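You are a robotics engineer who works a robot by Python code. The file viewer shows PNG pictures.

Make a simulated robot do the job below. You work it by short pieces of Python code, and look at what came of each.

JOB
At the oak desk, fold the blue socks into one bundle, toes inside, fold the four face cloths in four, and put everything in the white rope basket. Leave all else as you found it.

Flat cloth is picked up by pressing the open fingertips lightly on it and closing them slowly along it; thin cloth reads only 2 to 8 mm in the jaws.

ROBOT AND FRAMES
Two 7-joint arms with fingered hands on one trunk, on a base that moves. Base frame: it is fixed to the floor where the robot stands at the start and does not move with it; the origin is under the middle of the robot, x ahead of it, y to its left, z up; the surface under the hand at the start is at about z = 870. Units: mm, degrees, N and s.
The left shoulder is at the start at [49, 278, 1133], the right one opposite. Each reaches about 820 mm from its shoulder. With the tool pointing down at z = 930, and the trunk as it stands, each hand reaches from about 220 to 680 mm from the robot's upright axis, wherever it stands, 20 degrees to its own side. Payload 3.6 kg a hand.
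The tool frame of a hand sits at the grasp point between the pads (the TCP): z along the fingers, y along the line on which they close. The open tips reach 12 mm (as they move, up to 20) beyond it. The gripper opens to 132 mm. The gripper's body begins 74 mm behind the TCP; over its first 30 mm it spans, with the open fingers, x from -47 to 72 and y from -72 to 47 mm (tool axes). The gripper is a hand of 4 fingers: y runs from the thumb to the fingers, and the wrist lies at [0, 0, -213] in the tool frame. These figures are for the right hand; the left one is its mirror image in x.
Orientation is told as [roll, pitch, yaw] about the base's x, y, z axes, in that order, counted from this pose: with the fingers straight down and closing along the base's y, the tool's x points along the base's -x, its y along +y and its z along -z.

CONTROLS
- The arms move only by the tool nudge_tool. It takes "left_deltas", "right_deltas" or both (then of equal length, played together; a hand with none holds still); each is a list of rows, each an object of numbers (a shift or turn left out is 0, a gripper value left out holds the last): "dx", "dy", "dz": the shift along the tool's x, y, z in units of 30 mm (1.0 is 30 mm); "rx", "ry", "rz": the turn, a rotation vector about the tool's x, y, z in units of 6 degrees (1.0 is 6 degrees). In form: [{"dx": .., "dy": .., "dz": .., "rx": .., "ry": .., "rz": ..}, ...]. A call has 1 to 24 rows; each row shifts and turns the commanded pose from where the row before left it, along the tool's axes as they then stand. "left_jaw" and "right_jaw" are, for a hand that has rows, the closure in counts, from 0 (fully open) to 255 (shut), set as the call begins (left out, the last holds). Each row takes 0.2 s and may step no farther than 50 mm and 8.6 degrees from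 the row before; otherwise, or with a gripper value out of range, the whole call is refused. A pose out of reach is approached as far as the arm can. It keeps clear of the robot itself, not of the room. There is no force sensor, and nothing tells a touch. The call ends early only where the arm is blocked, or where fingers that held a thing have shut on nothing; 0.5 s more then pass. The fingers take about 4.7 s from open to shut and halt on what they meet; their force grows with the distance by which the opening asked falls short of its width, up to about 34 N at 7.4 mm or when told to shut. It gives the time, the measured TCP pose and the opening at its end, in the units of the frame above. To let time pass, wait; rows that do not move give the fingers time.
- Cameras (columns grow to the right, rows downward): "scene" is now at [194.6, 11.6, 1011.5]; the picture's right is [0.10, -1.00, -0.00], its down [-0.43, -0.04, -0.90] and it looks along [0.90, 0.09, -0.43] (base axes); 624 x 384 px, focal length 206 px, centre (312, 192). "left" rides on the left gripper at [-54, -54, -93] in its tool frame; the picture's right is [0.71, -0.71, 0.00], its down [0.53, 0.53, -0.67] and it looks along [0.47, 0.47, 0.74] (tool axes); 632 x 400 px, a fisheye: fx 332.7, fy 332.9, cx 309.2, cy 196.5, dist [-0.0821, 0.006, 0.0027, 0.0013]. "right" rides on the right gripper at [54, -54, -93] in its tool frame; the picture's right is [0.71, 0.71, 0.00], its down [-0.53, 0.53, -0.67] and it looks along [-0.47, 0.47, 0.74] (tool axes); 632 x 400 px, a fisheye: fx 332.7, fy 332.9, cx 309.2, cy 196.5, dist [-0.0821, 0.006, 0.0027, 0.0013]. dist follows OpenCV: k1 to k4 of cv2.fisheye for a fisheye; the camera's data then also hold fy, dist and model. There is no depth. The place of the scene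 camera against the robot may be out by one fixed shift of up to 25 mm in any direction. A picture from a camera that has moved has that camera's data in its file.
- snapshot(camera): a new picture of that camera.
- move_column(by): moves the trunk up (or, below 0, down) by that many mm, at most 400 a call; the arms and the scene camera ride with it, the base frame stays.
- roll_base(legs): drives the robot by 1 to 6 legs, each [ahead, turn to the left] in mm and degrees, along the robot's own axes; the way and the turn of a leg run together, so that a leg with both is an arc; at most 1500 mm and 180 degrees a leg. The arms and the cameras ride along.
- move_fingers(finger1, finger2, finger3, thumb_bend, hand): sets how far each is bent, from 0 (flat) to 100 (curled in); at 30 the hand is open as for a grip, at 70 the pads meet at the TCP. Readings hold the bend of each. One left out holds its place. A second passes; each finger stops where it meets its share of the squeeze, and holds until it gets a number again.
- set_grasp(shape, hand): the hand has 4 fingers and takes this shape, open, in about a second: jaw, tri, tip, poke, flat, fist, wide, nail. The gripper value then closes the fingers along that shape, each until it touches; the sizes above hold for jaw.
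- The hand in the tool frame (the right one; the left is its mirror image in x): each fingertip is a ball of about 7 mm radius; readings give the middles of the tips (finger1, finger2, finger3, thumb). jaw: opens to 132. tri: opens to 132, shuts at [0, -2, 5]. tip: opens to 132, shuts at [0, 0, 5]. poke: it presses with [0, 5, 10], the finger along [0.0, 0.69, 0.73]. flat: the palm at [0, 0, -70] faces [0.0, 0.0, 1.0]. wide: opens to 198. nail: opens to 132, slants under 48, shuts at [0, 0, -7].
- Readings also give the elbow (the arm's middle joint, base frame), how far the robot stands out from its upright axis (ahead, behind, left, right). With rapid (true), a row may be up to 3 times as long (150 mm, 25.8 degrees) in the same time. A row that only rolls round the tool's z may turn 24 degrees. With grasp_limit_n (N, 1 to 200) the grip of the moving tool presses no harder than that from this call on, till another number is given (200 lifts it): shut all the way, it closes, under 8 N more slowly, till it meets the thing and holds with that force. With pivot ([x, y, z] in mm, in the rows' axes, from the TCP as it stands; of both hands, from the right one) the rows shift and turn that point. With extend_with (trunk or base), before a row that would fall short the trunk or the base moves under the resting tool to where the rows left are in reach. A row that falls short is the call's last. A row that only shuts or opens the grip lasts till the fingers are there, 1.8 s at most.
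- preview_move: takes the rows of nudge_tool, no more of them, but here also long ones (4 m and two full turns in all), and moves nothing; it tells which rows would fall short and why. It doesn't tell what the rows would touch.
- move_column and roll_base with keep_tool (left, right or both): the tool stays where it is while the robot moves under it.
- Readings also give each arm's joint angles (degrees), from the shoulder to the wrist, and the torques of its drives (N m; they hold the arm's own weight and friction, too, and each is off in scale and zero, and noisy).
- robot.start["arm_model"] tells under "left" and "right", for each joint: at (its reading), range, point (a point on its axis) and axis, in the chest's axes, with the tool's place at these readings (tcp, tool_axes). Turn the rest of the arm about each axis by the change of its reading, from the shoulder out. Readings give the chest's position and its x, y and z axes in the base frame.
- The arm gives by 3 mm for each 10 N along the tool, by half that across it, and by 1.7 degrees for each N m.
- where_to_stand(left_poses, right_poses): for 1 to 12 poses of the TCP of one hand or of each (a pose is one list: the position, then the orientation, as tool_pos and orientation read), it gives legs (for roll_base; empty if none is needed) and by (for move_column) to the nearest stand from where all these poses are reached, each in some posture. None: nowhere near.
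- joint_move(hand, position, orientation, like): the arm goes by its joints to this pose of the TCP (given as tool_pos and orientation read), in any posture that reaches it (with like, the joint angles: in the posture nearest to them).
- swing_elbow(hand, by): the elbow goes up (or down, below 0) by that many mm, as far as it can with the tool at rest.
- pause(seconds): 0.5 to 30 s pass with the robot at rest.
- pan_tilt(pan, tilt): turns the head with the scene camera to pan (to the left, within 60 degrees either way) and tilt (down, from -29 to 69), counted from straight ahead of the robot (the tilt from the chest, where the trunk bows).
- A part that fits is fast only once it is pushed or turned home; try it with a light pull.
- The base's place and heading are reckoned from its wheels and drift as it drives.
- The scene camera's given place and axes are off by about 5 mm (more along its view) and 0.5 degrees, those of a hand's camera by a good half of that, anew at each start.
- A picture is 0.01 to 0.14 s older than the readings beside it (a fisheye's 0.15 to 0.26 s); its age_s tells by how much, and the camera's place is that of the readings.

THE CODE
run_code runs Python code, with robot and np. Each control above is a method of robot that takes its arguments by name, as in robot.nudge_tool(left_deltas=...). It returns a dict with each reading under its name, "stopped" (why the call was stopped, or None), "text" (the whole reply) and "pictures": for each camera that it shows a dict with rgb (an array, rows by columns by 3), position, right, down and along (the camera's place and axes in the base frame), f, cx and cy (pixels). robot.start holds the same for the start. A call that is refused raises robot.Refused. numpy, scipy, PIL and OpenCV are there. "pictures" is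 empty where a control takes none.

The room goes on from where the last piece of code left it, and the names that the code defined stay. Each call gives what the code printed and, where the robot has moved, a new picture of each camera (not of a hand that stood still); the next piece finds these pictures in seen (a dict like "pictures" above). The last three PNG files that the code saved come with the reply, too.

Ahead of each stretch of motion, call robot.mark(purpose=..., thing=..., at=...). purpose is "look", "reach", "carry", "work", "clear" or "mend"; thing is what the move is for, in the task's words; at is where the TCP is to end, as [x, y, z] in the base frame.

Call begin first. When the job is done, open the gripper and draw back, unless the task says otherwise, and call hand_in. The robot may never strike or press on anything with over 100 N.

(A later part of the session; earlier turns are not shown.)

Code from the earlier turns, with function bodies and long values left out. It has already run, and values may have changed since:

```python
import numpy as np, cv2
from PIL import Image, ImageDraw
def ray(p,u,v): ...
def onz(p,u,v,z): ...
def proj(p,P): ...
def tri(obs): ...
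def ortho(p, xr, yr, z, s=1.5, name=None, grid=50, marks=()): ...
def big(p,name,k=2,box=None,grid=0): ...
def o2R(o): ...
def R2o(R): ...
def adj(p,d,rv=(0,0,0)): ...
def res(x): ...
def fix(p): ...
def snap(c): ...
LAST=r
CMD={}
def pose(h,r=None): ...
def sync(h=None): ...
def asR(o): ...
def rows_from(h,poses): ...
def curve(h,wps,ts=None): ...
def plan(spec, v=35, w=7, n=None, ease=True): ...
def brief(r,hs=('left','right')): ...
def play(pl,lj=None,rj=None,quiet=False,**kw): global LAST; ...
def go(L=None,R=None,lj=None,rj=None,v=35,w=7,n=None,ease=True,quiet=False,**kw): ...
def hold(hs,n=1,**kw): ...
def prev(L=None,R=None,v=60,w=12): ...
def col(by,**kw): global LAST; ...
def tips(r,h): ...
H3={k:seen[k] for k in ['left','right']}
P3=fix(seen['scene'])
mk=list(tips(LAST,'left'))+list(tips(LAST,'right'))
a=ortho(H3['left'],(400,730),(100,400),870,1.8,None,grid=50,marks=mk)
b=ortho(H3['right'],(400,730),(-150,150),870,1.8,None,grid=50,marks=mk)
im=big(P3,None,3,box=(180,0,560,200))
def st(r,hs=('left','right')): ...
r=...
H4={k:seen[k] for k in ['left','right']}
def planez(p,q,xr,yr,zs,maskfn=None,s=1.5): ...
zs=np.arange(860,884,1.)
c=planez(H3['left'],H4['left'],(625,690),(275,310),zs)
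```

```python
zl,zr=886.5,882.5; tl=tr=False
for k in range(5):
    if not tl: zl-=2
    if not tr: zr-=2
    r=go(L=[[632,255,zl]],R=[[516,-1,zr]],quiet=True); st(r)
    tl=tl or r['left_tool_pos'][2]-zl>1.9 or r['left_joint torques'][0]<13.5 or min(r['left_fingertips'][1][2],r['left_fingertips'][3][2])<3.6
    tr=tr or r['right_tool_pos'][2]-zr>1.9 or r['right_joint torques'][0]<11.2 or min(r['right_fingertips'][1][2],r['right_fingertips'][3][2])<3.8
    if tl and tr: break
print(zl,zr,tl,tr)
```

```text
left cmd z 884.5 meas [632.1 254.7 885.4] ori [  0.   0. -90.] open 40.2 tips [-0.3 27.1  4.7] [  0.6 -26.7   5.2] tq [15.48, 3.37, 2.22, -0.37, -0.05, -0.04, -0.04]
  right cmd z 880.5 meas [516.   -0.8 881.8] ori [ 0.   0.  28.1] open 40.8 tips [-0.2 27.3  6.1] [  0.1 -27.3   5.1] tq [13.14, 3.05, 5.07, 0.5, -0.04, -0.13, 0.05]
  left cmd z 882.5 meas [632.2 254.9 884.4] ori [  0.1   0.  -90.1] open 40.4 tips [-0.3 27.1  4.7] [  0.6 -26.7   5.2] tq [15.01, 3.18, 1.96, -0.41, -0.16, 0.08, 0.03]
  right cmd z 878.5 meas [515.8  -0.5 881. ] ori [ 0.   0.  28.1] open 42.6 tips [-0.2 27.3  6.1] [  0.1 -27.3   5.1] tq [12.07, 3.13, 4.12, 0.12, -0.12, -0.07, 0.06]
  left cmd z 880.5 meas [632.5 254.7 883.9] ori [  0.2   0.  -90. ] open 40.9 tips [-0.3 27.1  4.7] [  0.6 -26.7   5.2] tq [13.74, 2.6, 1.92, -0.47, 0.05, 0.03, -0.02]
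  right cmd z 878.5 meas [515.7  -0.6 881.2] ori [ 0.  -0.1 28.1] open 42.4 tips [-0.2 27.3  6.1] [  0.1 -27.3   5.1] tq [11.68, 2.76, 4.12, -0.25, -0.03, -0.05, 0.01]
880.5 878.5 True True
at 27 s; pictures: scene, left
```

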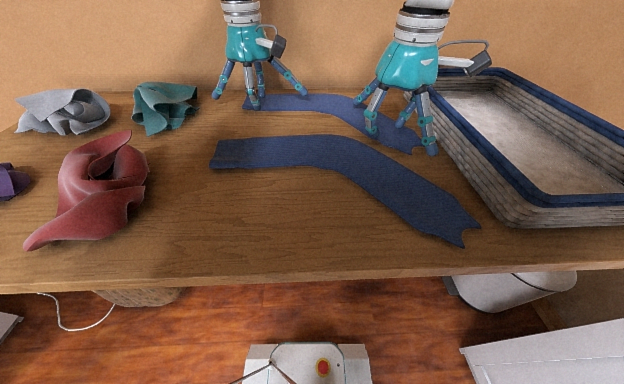

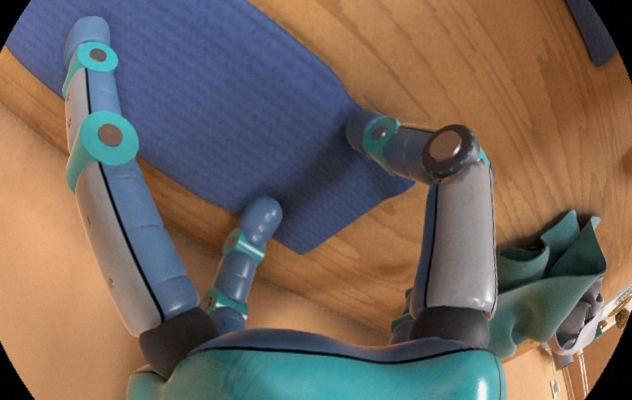

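```python
robot.mark(purpose='work',thing='pinch the far blue sock',at=[632,255,882])
r=hold(['left','right'],n=9,lj=255,rj=255,quiet=True); st(r)
```

```text
left cmd z 880.5 meas [632.5 254.4 884.3] ori [  0.2   0.  -90. ] open 0.0 tips [ 0.1 11.1  5. ] [-0.9 -2.9  5.5] tq [13.06, 3.01, 1.79, -0.32, -0.09, 0.18, 0.01]
  right cmd z 878.5 meas [515.9  -0.3 882.3] ori [ 0.  -0.1 28.1] open 0.0 tips [-0.1  9.4  5.9] [ 0.3 -4.   5.6] tq [11.12, 3.01, 3.69, 0.25, -0.06, -0.11, 0.07]
at 31 s; pictures: scene, right, left
```

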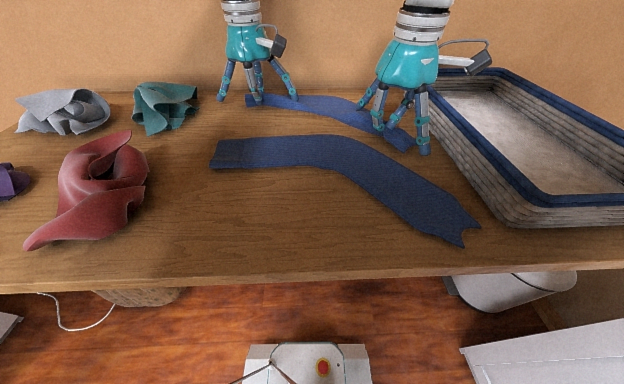

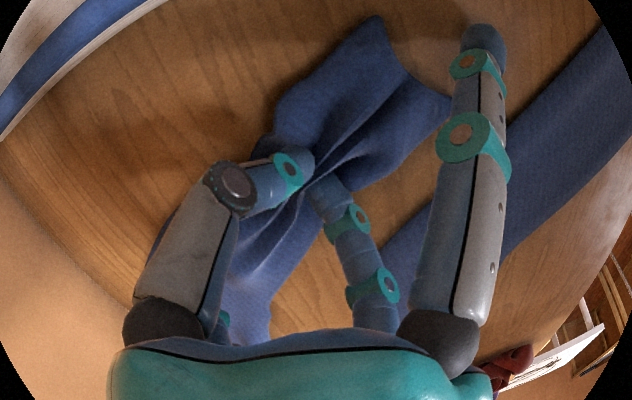

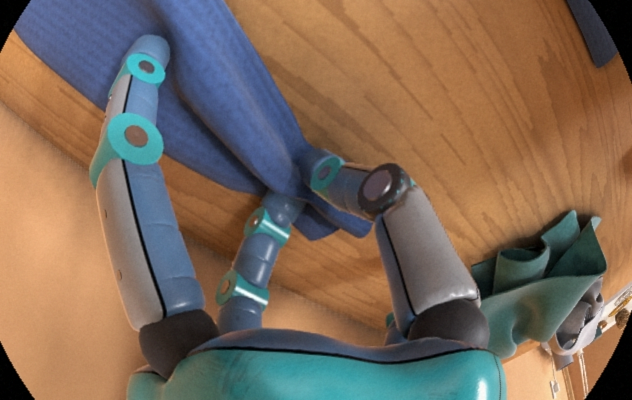

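```python
print(LAST['left_fingertips'],LAST['right_fingertips'])
robot.mark(purpose='carry',thing='the far blue sock onto the near one',at=[451,264,890])
r=go(L=[[628,254,925,0,0,-90],[590,250,995,0,0,-88],[510,243,1010,0,0,-86]],R=[[513,0,922,0,0,28],[485,-6,992,0,0,30],[415,-17,1007,0,0,32]],v=22)
P=snap('scene'); big(P,'a.png',3,box=(150,0,540,270))
```

```text
[[-75.9, 0.2, 4.0], [0.1, 11.1, 5.0], [81.8, 0.7, 1.3], [-0.9, -2.9, 5.5]] [[82.5, 0.1, 2.1], [-0.1, 9.4, 5.9], [-81.1, -0.2, 1.9], [0.3, -4.0, 5.6]]
t=34.5 stopped=None
 left pos [ 509.1  243.  1011.1] ori [ -0.2  -0.1 -86. ] open 0.0 | cmd-meas [ 0.9  0.  -1.1] | q [  80.   34.  -70.   88.  -94.   91. -107.]
 right pos [ 414.1  -16.8 1008.2] ori [ 0.2  0.2 31.8] open 0.0 | cmd-meas [ 0.9 -0.2 -1.2] | q [ 73.  52. -68. 118.  86. -90. -42.]
at 35 s; pictures: scene, right, left, a.png
```

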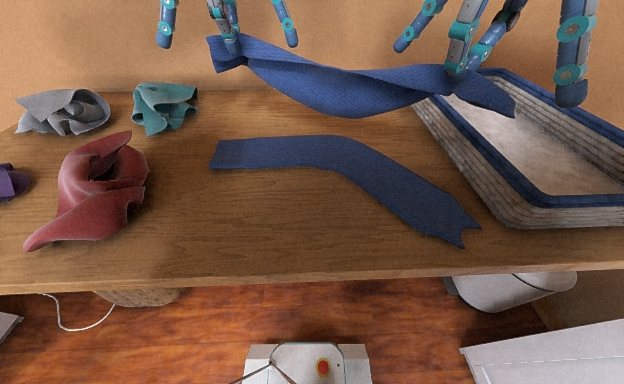

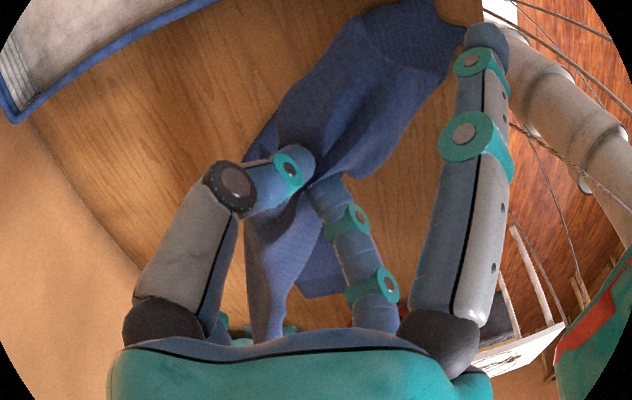

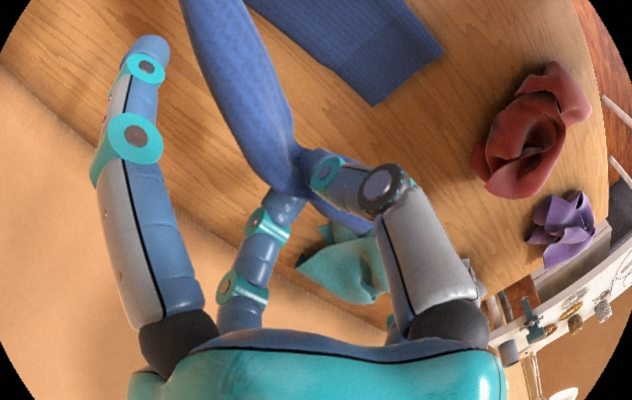

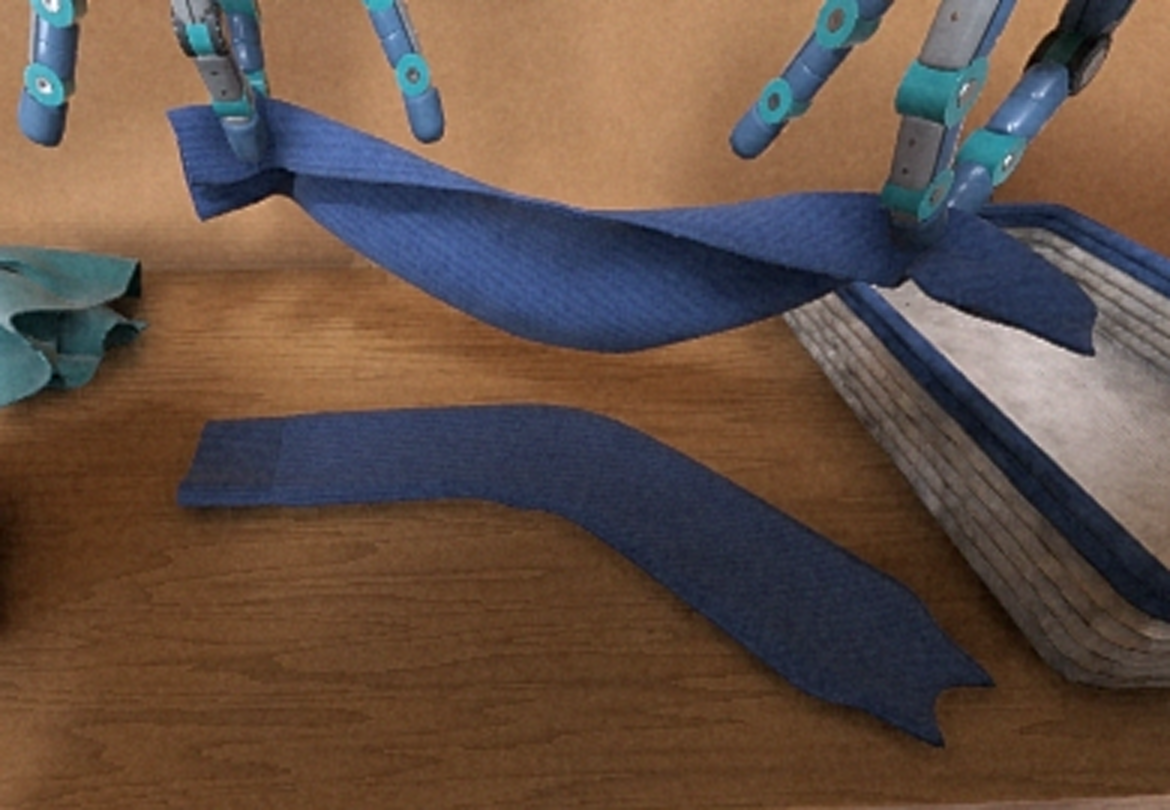

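```python
n=np.array([.94,-.34,0]); Lf=np.array([451,264,0.]); Rf=np.array([355,0,0.])
def wp(b,off,z,yaw): q=b+n*off; return [q[0],q[1],z,0,0,yaw]
r=go(L=[wp(Lf,48,948,-86),wp(Lf,10,918,-86),wp(Lf,0,890,-86)],R=[wp(Rf,48,946,32),wp(Rf,10,916,32),wp(Rf,0,887,32)],v=14)
P=snap('scene'); big(P,'a.png',3,box=(150,30,540,300))
```

```text
t=37.7 stopped=None
 left pos [450.6 263.7 891. ] ori [ -0.2   0.  -86.2] open 0.0 | cmd-meas [ 0.4  0.3 -1. ] | q [  68.   36.  -78.   99. -106.   81.  -99.]
 right pos [354.1   0.2 887.8] ori [ 0.  -0.1 31.8] open 0.0 | cmd-meas [ 0.9 -0.2 -0.8] | q [ 61.  46. -79. 123.  66. -84. -32.]
at 38 s; pictures: scene, right, left, a.png
```

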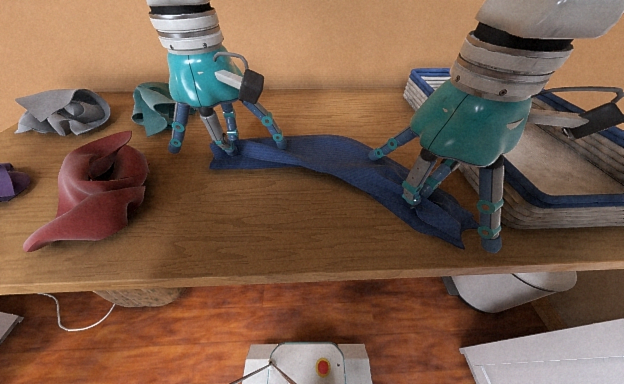

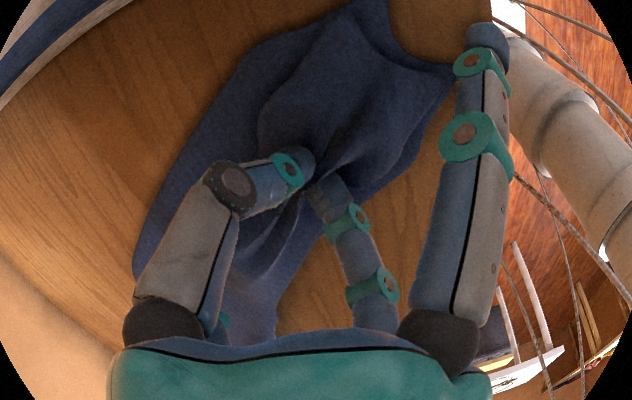

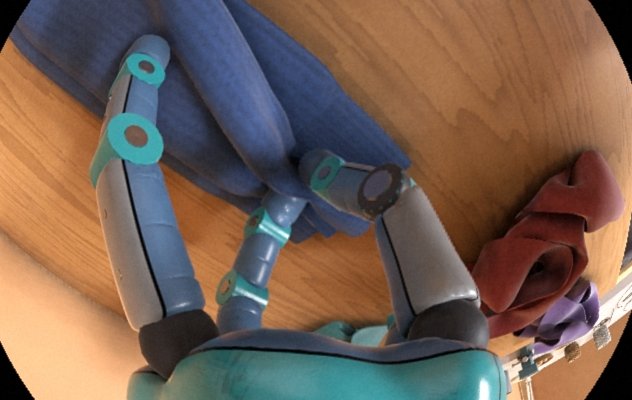

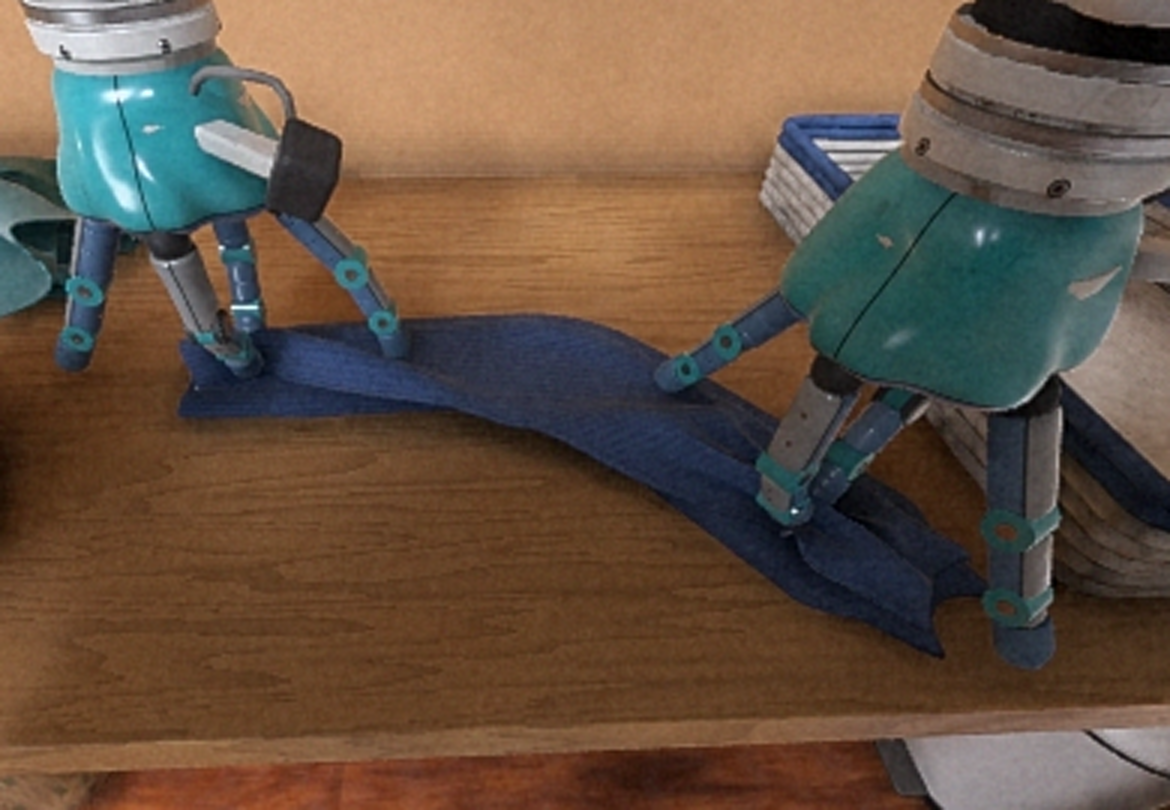

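```python
robot.mark(purpose='clear',thing='the upper blue sock',at=[451,264,888])
r=go(L=[[451,264,888]],R=[[355,0,885]],lj=150,rj=100,n=8,quiet=True); st(r)
r=go(L=[[449,270,930,0,0,-86],[420,330,1060,0,0,-70]],R=[[352,-2,897,0,0,32],[346,-8,900,0,0,34]],v=30)
P=snap('scene'); big(P,'a.png',3,box=(150,30,540,300))
ortho(P,(250,560),(-100,350),873,2.4,'b.png',grid=50,marks=list(tips(LAST,'right')))
```

```text
left cmd z 888.0 meas [450.2 263.7 889.1] ori [ -0.2   0.  -86.2] open 55.5 tips [-0.1 34.1  5.6] [  0.  -33.9   4.6] tq [12.82, 3.73, 5.34, 0.59, -0.11, 0.01, 0.02]
  right cmd z 885.0 meas [354.   -0.1 884.7] ori [ 0.  -0.1 31.8] open 80.2 tips [-0.2 47.3  5.4] [ -0.2 -47.8   5. ] tq [10.15, 2.82, 4.44, 1.27, -0.1, -0.05, 0.06]
t=44.2 stopped=None
 left pos [ 419.5  329.5 1061.4] ori [  0.   -0.2 -69.7] open 55.4 | cmd-meas [ 0.5  0.5 -1.4] | q [ 78.  56. -64. 118. -87.  94. -81.]
 right pos [345.7  -8.2 900.1] ori [-0.2  0.2 33.8] open 80.2 | cmd-meas [ 0.3  0.2 -0.1] | q [ 62.  48. -78. 126.  68. -84. -33.]
at 44 s; pictures: scene, right, left, a.png, b.png
```

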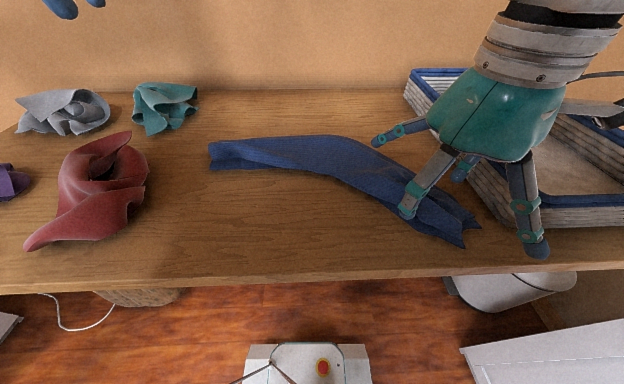

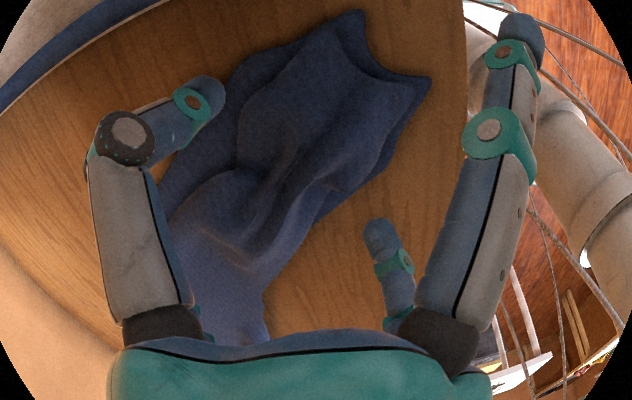

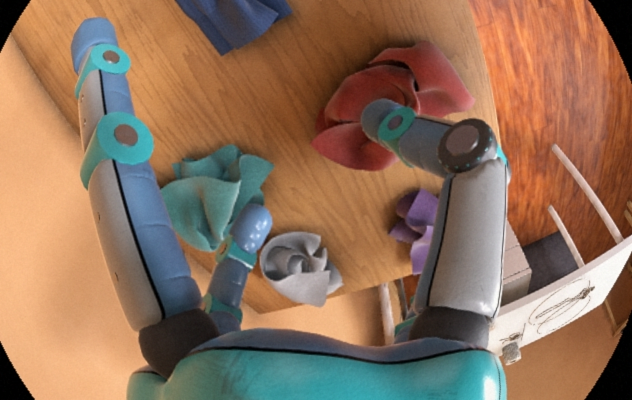

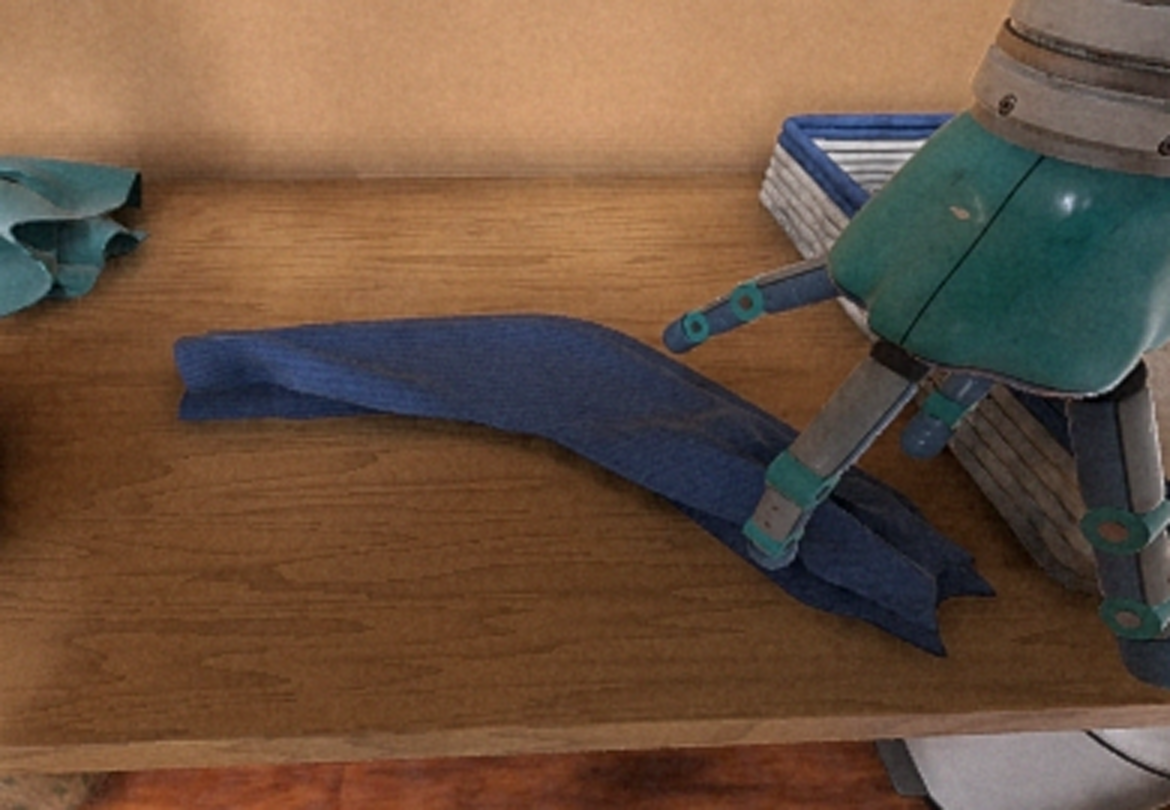

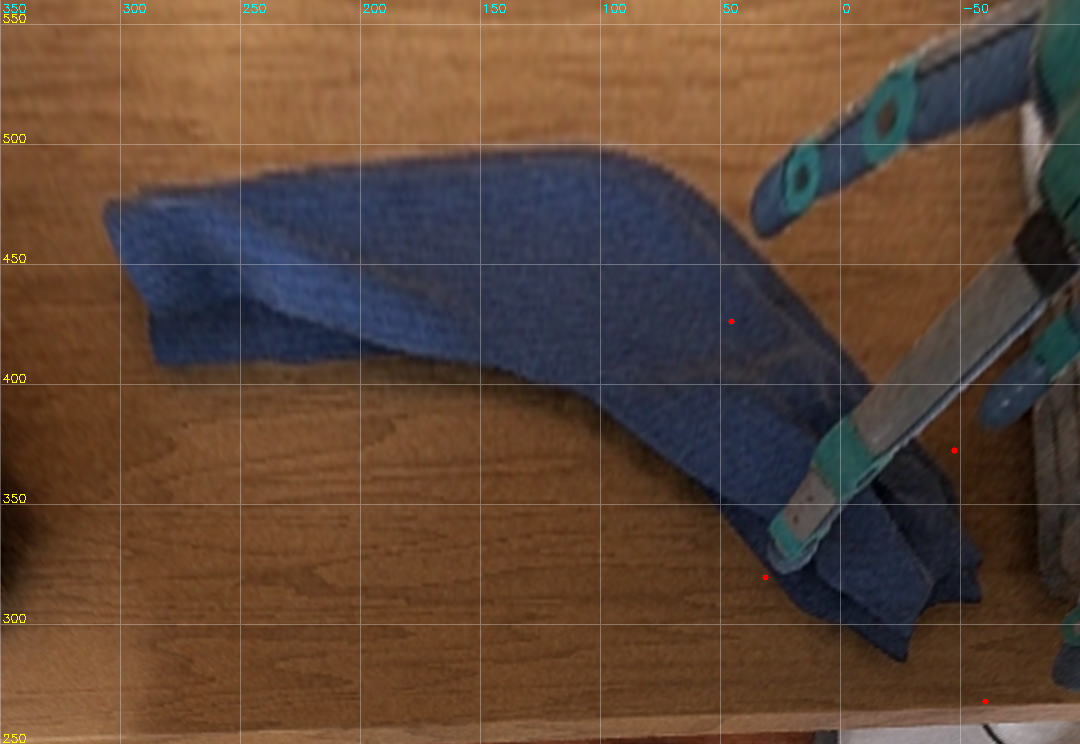

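```python
robot.mark(purpose='reach',thing='the toes of both socks',at=[339,-14,879])
r=go(R=[[339,-14,886,0,0,34],[339,-14,879,0,0,34]],v=8,quiet=True); st(r,['right'])
if r['right_tool_pos'][2]-879<1.6:
    r=go(R=[[339,-14,877]],quiet=True); st(r,['right'])
```

```text
right cmd z 879.0 meas [338.1 -13.6 880.3] ori [-0.1  0.1 33.9] open 79.6 tips [-0.2 47.3  5.4] [ -0.2 -47.8   5. ] tq [8.65, 3.62, 3.8, 0.86, -0.03, -0.11, -0.03]
  right cmd z 877.0 meas [338.3 -13.8 879.8] ori [ 0.2  0.1 33.9] open 79.8 tips [-0.2 47.3  5.4] [ -0.2 -47.8   5. ] tq [8.05, 3.68, 3.23, 0.04, -0.31, -0.13, 0.06]
at 46 s; pictures: scene, right
```

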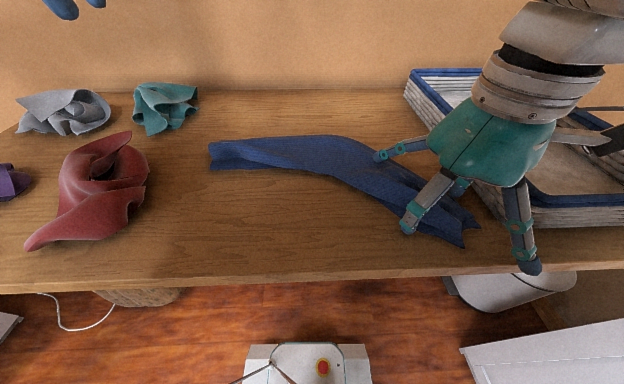

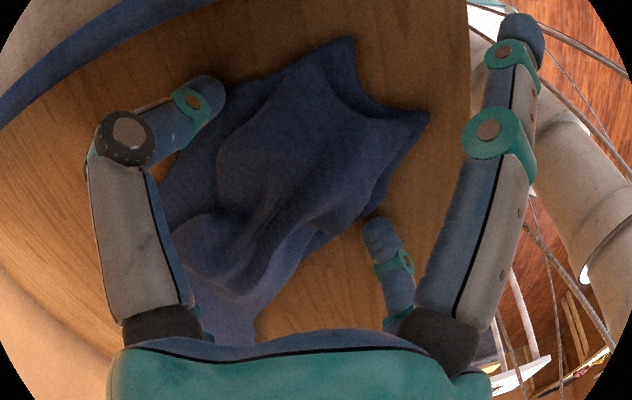

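```python
robot.mark(purpose='work',thing='pinch the toes of both socks',at=[339,-14,879])
r=play({'right':[(np.array([339,-14,877.8]),CMD['right'][1])]*15},rj=255,quiet=True); st(r,['right']); print(r['right_fingertips'])
```

```text
right cmd z 877.8 meas [338.3 -13.9 878.6] ori [-0.1 -0.2 33.9] open 17.1 tips [ 0.4 27.5  2. ] [-0.6 13.3 -2.1] tq [9.1, 3.42, 3.69, 0.86, 0.08, -0.2, 0.06]
[[75.6, -0.4, 4.0], [0.4, 27.5, 2.0], [-79.6, 1.0, 1.8], [-0.6, 13.3, -2.1]]
at 53 s; pictures: scene, right
```

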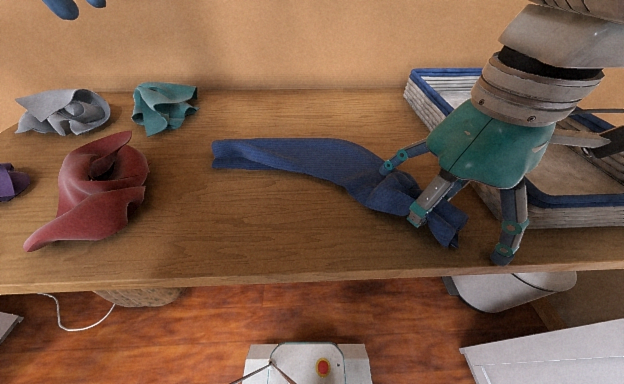

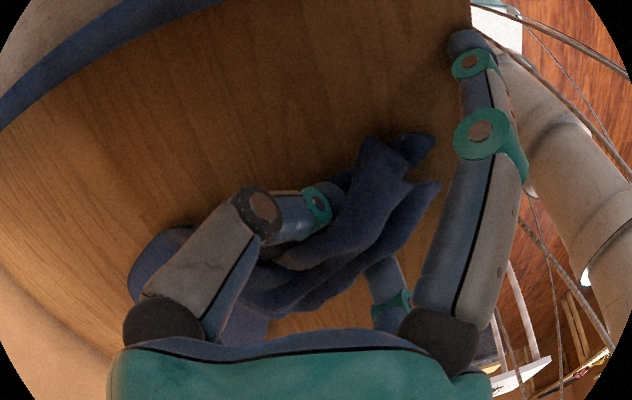

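```python
r=robot.snapshot(camera='right'); print(r['text'])
p=r['pictures']['right']
im=big(p,None,3,box=(110,80,500,350)); im=np.clip((im/255.)**0.6*255,0,255).astype(np.uint8); Image.fromarray(im).save('a.png')
P=snap('scene'); im=big(P,None,4,box=(270,90,550,280)); im=np.clip((im/255.)**0.6*255,0,255).astype(np.uint8); Image.fromarray(im).save('b.png')
```

```text
taken
at 53 s; pictures: a.png, b.png
```

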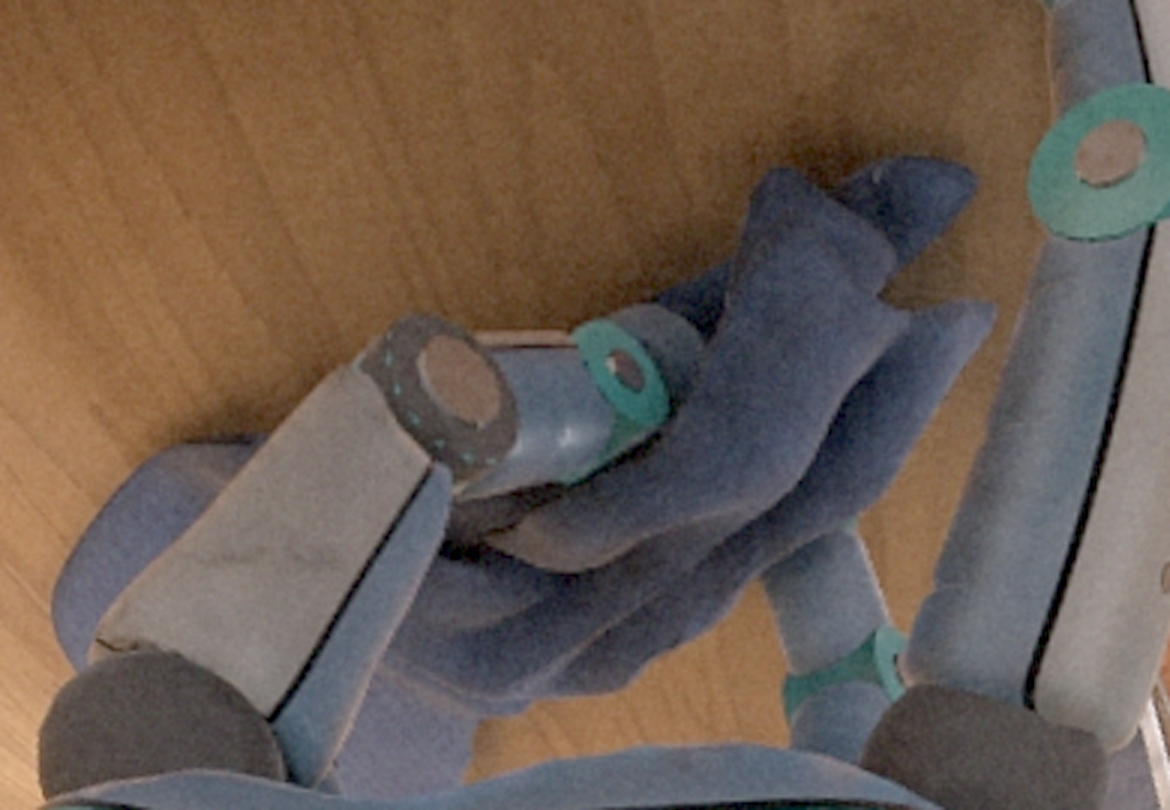

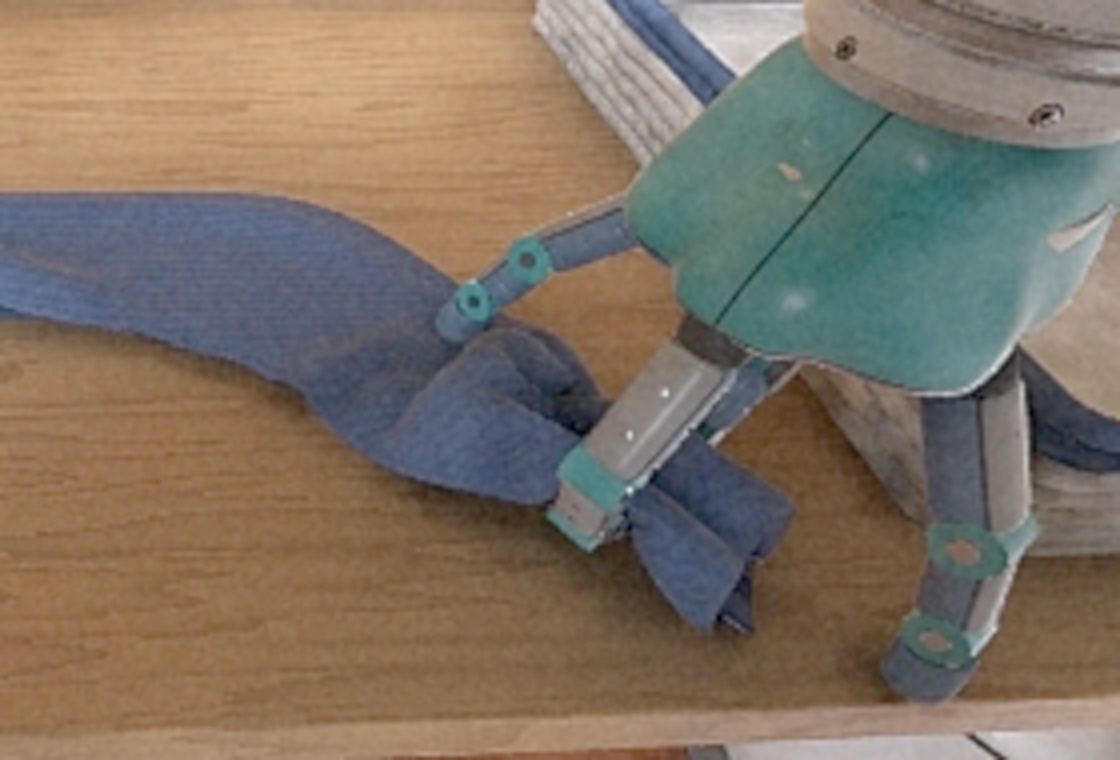

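```python
def gam(im,g=0.65): return np.clip((im/255.)**g*255,0,255).astype(np.uint8)
robot.mark(purpose='work',thing='fold the feet of the socks onto the legs',at=[462,195,925])
r=go(R=[[343,-11,910,0,0,34],[375,12,965,0,0,45],[435,60,1002,0,0,63]],v=20); st(r,['right'])
P=snap('scene'); Image.fromarray(gam(big(P,None,3,box=(150,0,540,270)))).save('a.png')
```

```text
t=55.4 stopped=None
 right pos [ 434.6   59.9 1002.5] ori [ 0.1  0.  62.9] open 17.1 | cmd-meas [ 0.4  0.1 -0.5] | q [ 79.  38. -72. 106.  86. -89. -70.]
  right cmd z 1002.0 meas [ 434.6   59.9 1002.5] ori [ 0.1  0.  62.9] open 17.1 tips [ 0.4 27.5  2. ] [-0.6 13.3 -2.1] tq [12.89, 3.06, 5.65, 0.26, -0.16, -0.03, 0.12]
at 56 s; pictures: scene, right, a.png
```

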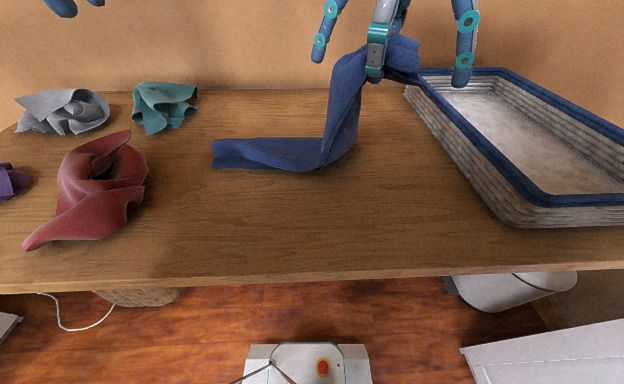

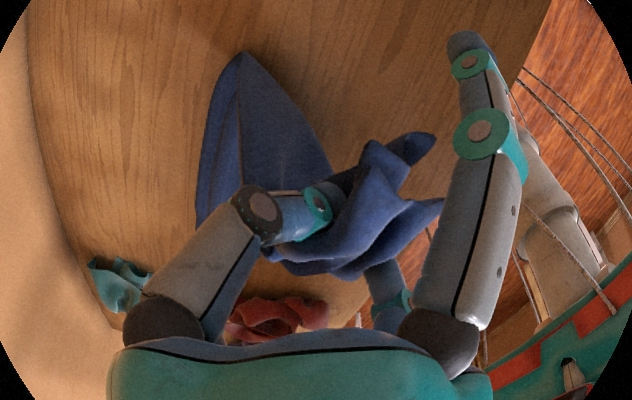

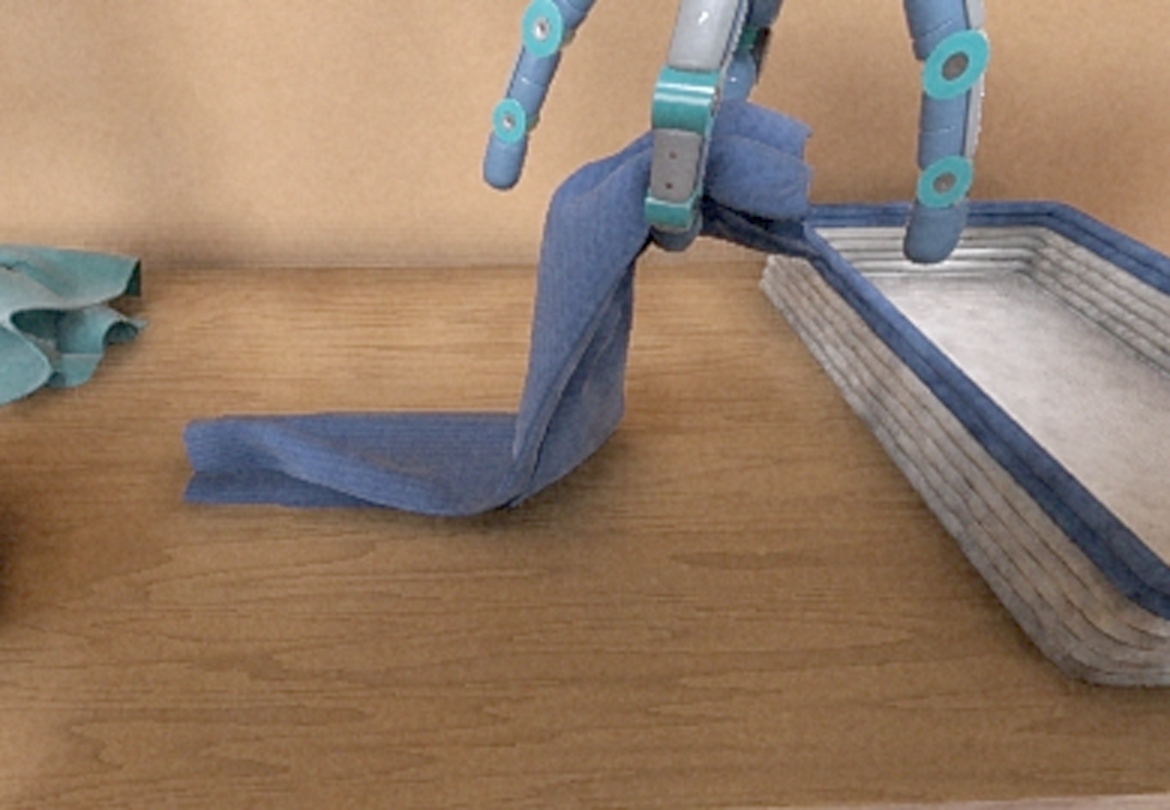

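```python
def tcp_for(h,pinch,yaw,off):
    R=o2R([0,0,yaw]); q=np.array(pinch,float)-R@np.array([0,off,0]); return [q[0],q[1],q[2],0,0,yaw]
r=go(R=[tcp_for('right',[413,48,980],63,20),tcp_for('right',[425,62,962],72,20),tcp_for('right',[440,98,940],85,20)],v=12)
P=snap('scene'); Image.fromarray(gam(big(P,None,4,box=(190,30,480,230)))).save('a.png')
ortho(P,(300,560),(-50,350),872,2.4,'b.png',grid=50)
```

```text
t=58.2 stopped=None
 right pos [458.9  96.  940. ] ori [ 0.1  0.2 84.9] open 16.9 | cmd-meas [1.  0.3 0. ] | q [ 77.  29. -77.  94.  80. -84. -96.]
at 58 s; pictures: scene, right, a.png, b.png
```

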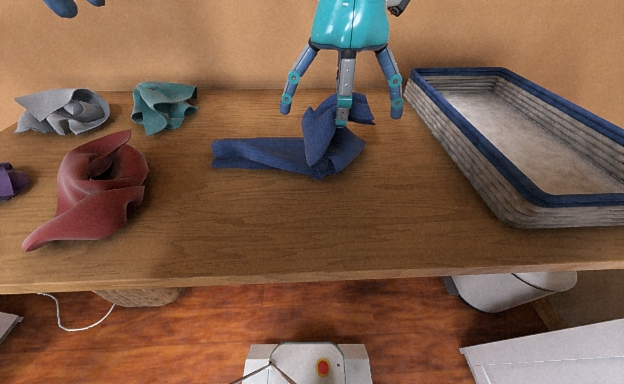

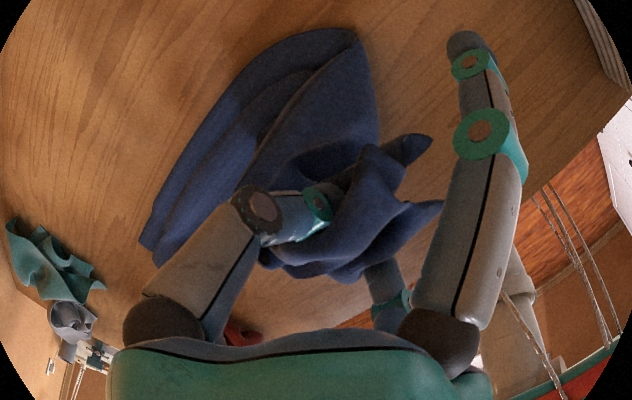

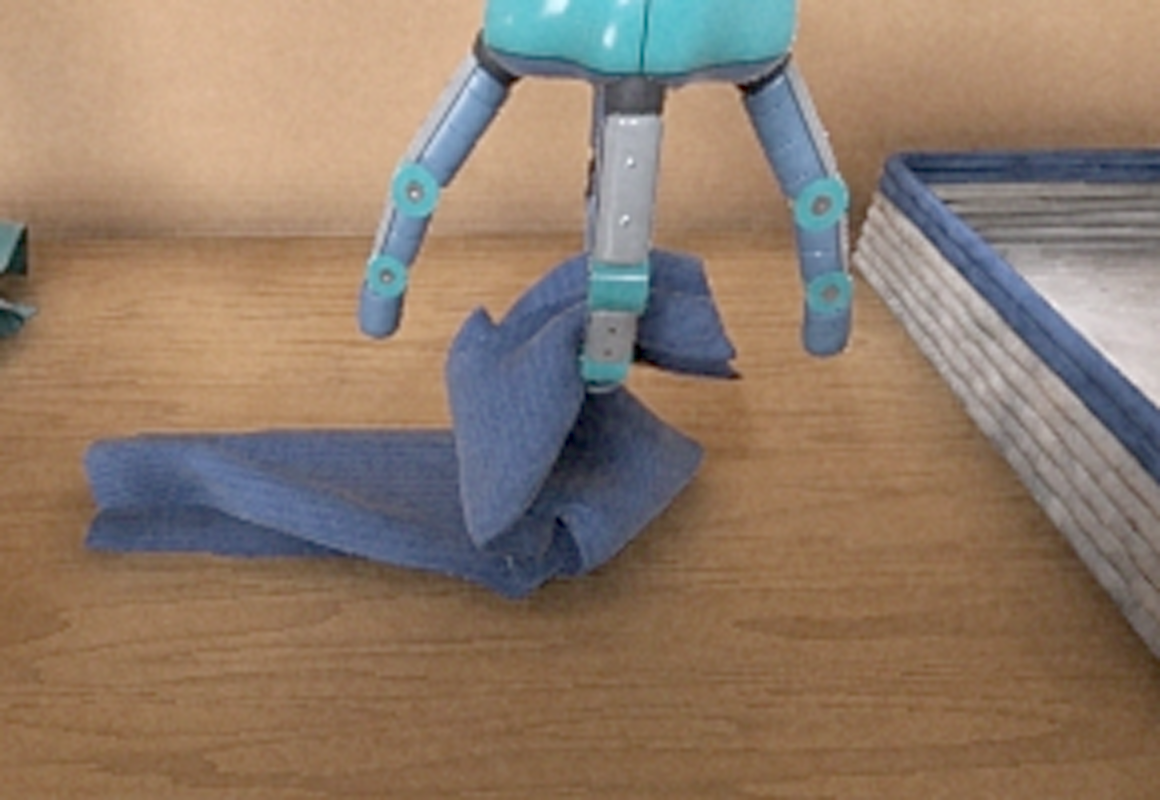

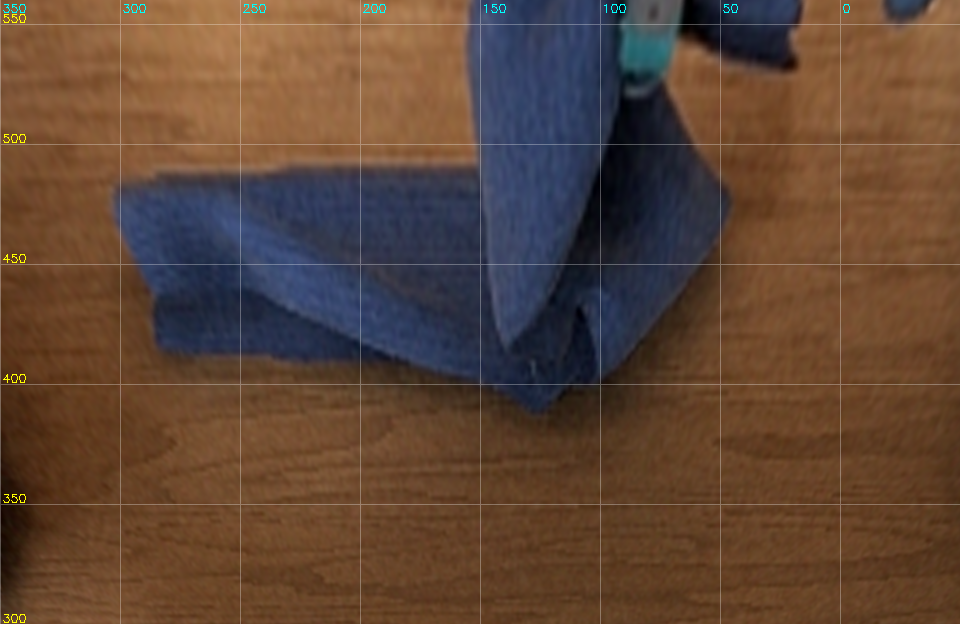

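```python
wps=[tcp_for('right',[440,108,946],45,20),tcp_for('right',[440,120,948],0,20),tcp_for('right',[443,132,943],-45,20),tcp_for('right',[448,140,932],-82,20)]
prev(R=wps)
r=go(R=wps,v=14,w=8)
P=snap('scene'); Image.fromarray(gam(big(P,None,4,box=(190,30,480,230)))).save('a.png')
ortho(P,(300,560),(-50,350),872,2.4,'b.png',grid=50)
```

```text
every row is in reach
right fingertips at the last pose, as now bent (base frame): [[417.0, 212.0, 928.0], [453.0, 141.0, 930.0], [438.0, 62.0, 929.0], [441.0, 139.0, 935.0]]
t=64.0 stopped=None
 right pos [427.5 137.1 931.8] ori [  0.   -0.3 -81.9] open 16.5 | cmd-meas [0.7 0.1 0.2] | q [ 68.  19. -66.  94.  69. -96.  75.]
at 65 s; pictures: scene, right, a.png, b.png
```

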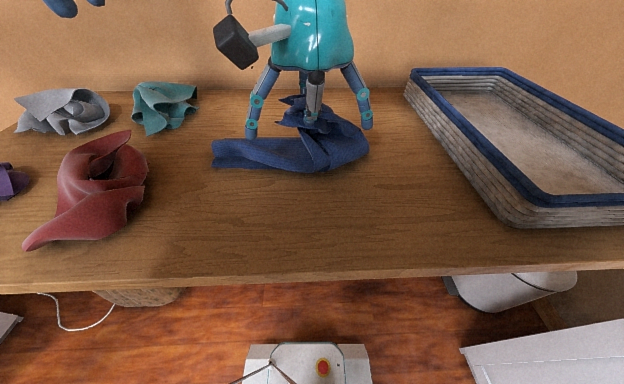

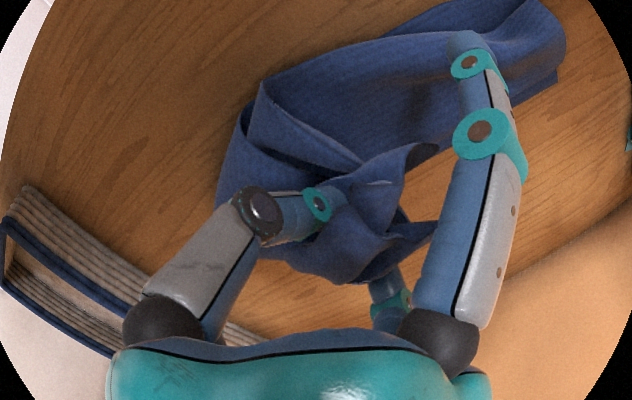

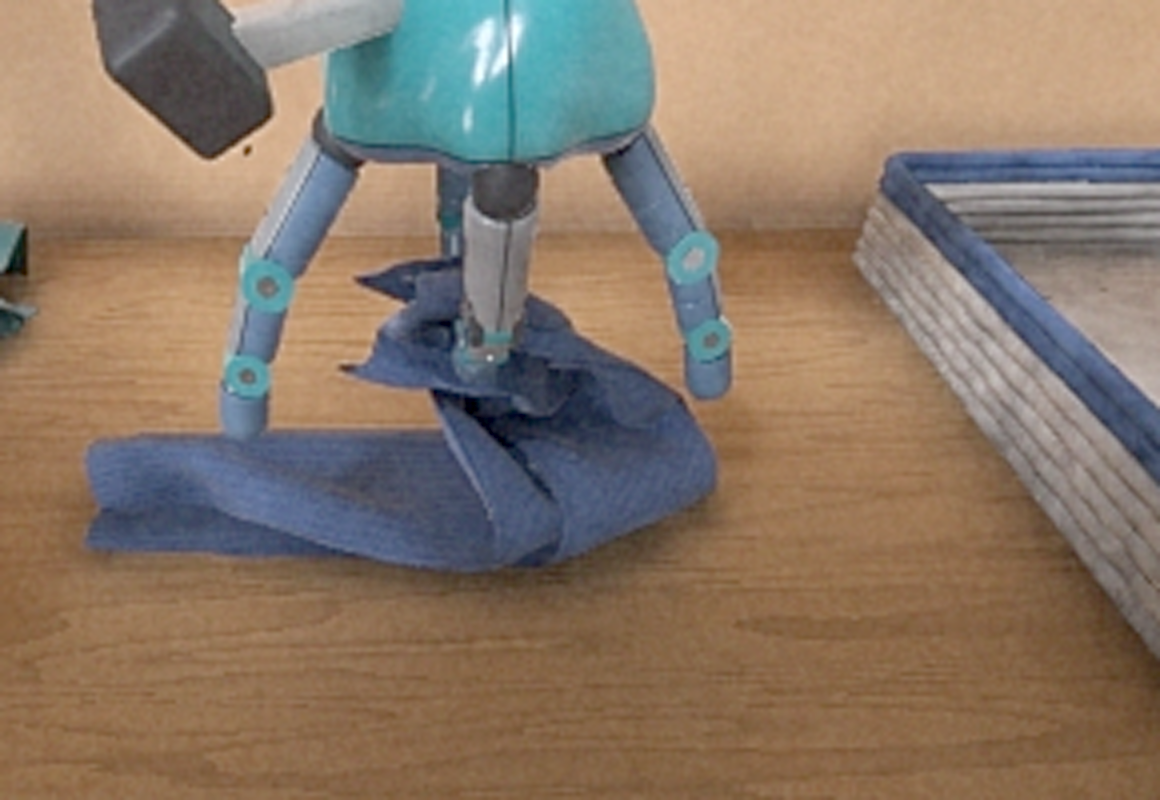

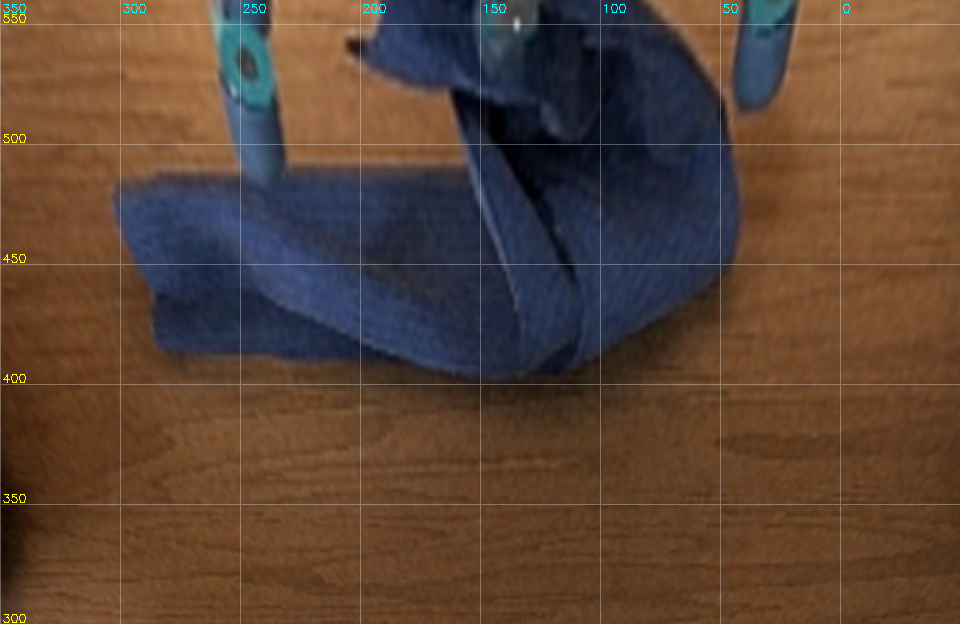

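```python
print(LAST['right_bend'])
r=go(R=[tcp_for('right',[446,136,893],-84,20)],v=10,quiet=True); st(r,['right'])
robot.mark(purpose='clear',thing='the toes of the socks',at=[420,40,1010])
r=hold(['right'],n=5,rj=165,quiet=True); st(r,['right']); print(r['right_fingertips'])
p=CMD['right'][0]
r=go(R=[[p[0]+8,p[1],935,0,0,-84],[420,70,1000,0,0,-50],[400,0,1040,0,0,-15]],L=[[425,325,1045,0,0,-55],[440,300,1000,0,0,-25],[450,282,950,0,0,3]],v=30,w=8)
P=snap('scene'); Image.fromarray(gam(big(P,None,4,box=(170,30,460,230)))).save('a.png')
ortho(P,(350,560),(0,350),872,2.4,'b.png',grid=50)
```

```text
[27.0, 59.0, 27.0, 74.0]
  right cmd z 893.0 meas [425.5 133.7 893.1] ori [ -0.1  -0.1 -83.9] open 15.9 tips [ 0.  25.7  3.3] [ 0.1 13.8 -3.4] tq [11.44, 0.98, 4.85, 0.9, -0.14, -0.05, 0.08]
  right cmd z 893.0 meas [425.4 133.7 893.1] ori [ -0.2  -0.1 -83.9] open 46.4 tips [ 0.1 30.1  4.7] [  0.1 -30.3   4.3] tq [12.14, 1.34, 4.83, 1.36, -0.05, -0.07, 0.07]
[[92.8, -0.1, -5.8], [0.1, 30.1, 4.7], [-96.0, -0.4, -9.1], [0.1, -30.3, 4.3]]
t=71.1 stopped=None
 left pos [449.4 281.7 950.5] ori [0.2 0.1 3. ] open 55.4 | cmd-meas [ 0.6  0.3 -0.5] | q [  71.   41.  -72.  105. -101.   87.  -10.]
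 right pos [ 399.4   -0.3 1040.2] ori [ -0.1  -0.1 -14.9] open 46.2 | cmd-meas [ 0.6  0.3 -0.2] | q [  70.   47.  -57.  120.   87. -101.    9.]
at 71 s; pictures: scene, right, left, a.png, b.png
```

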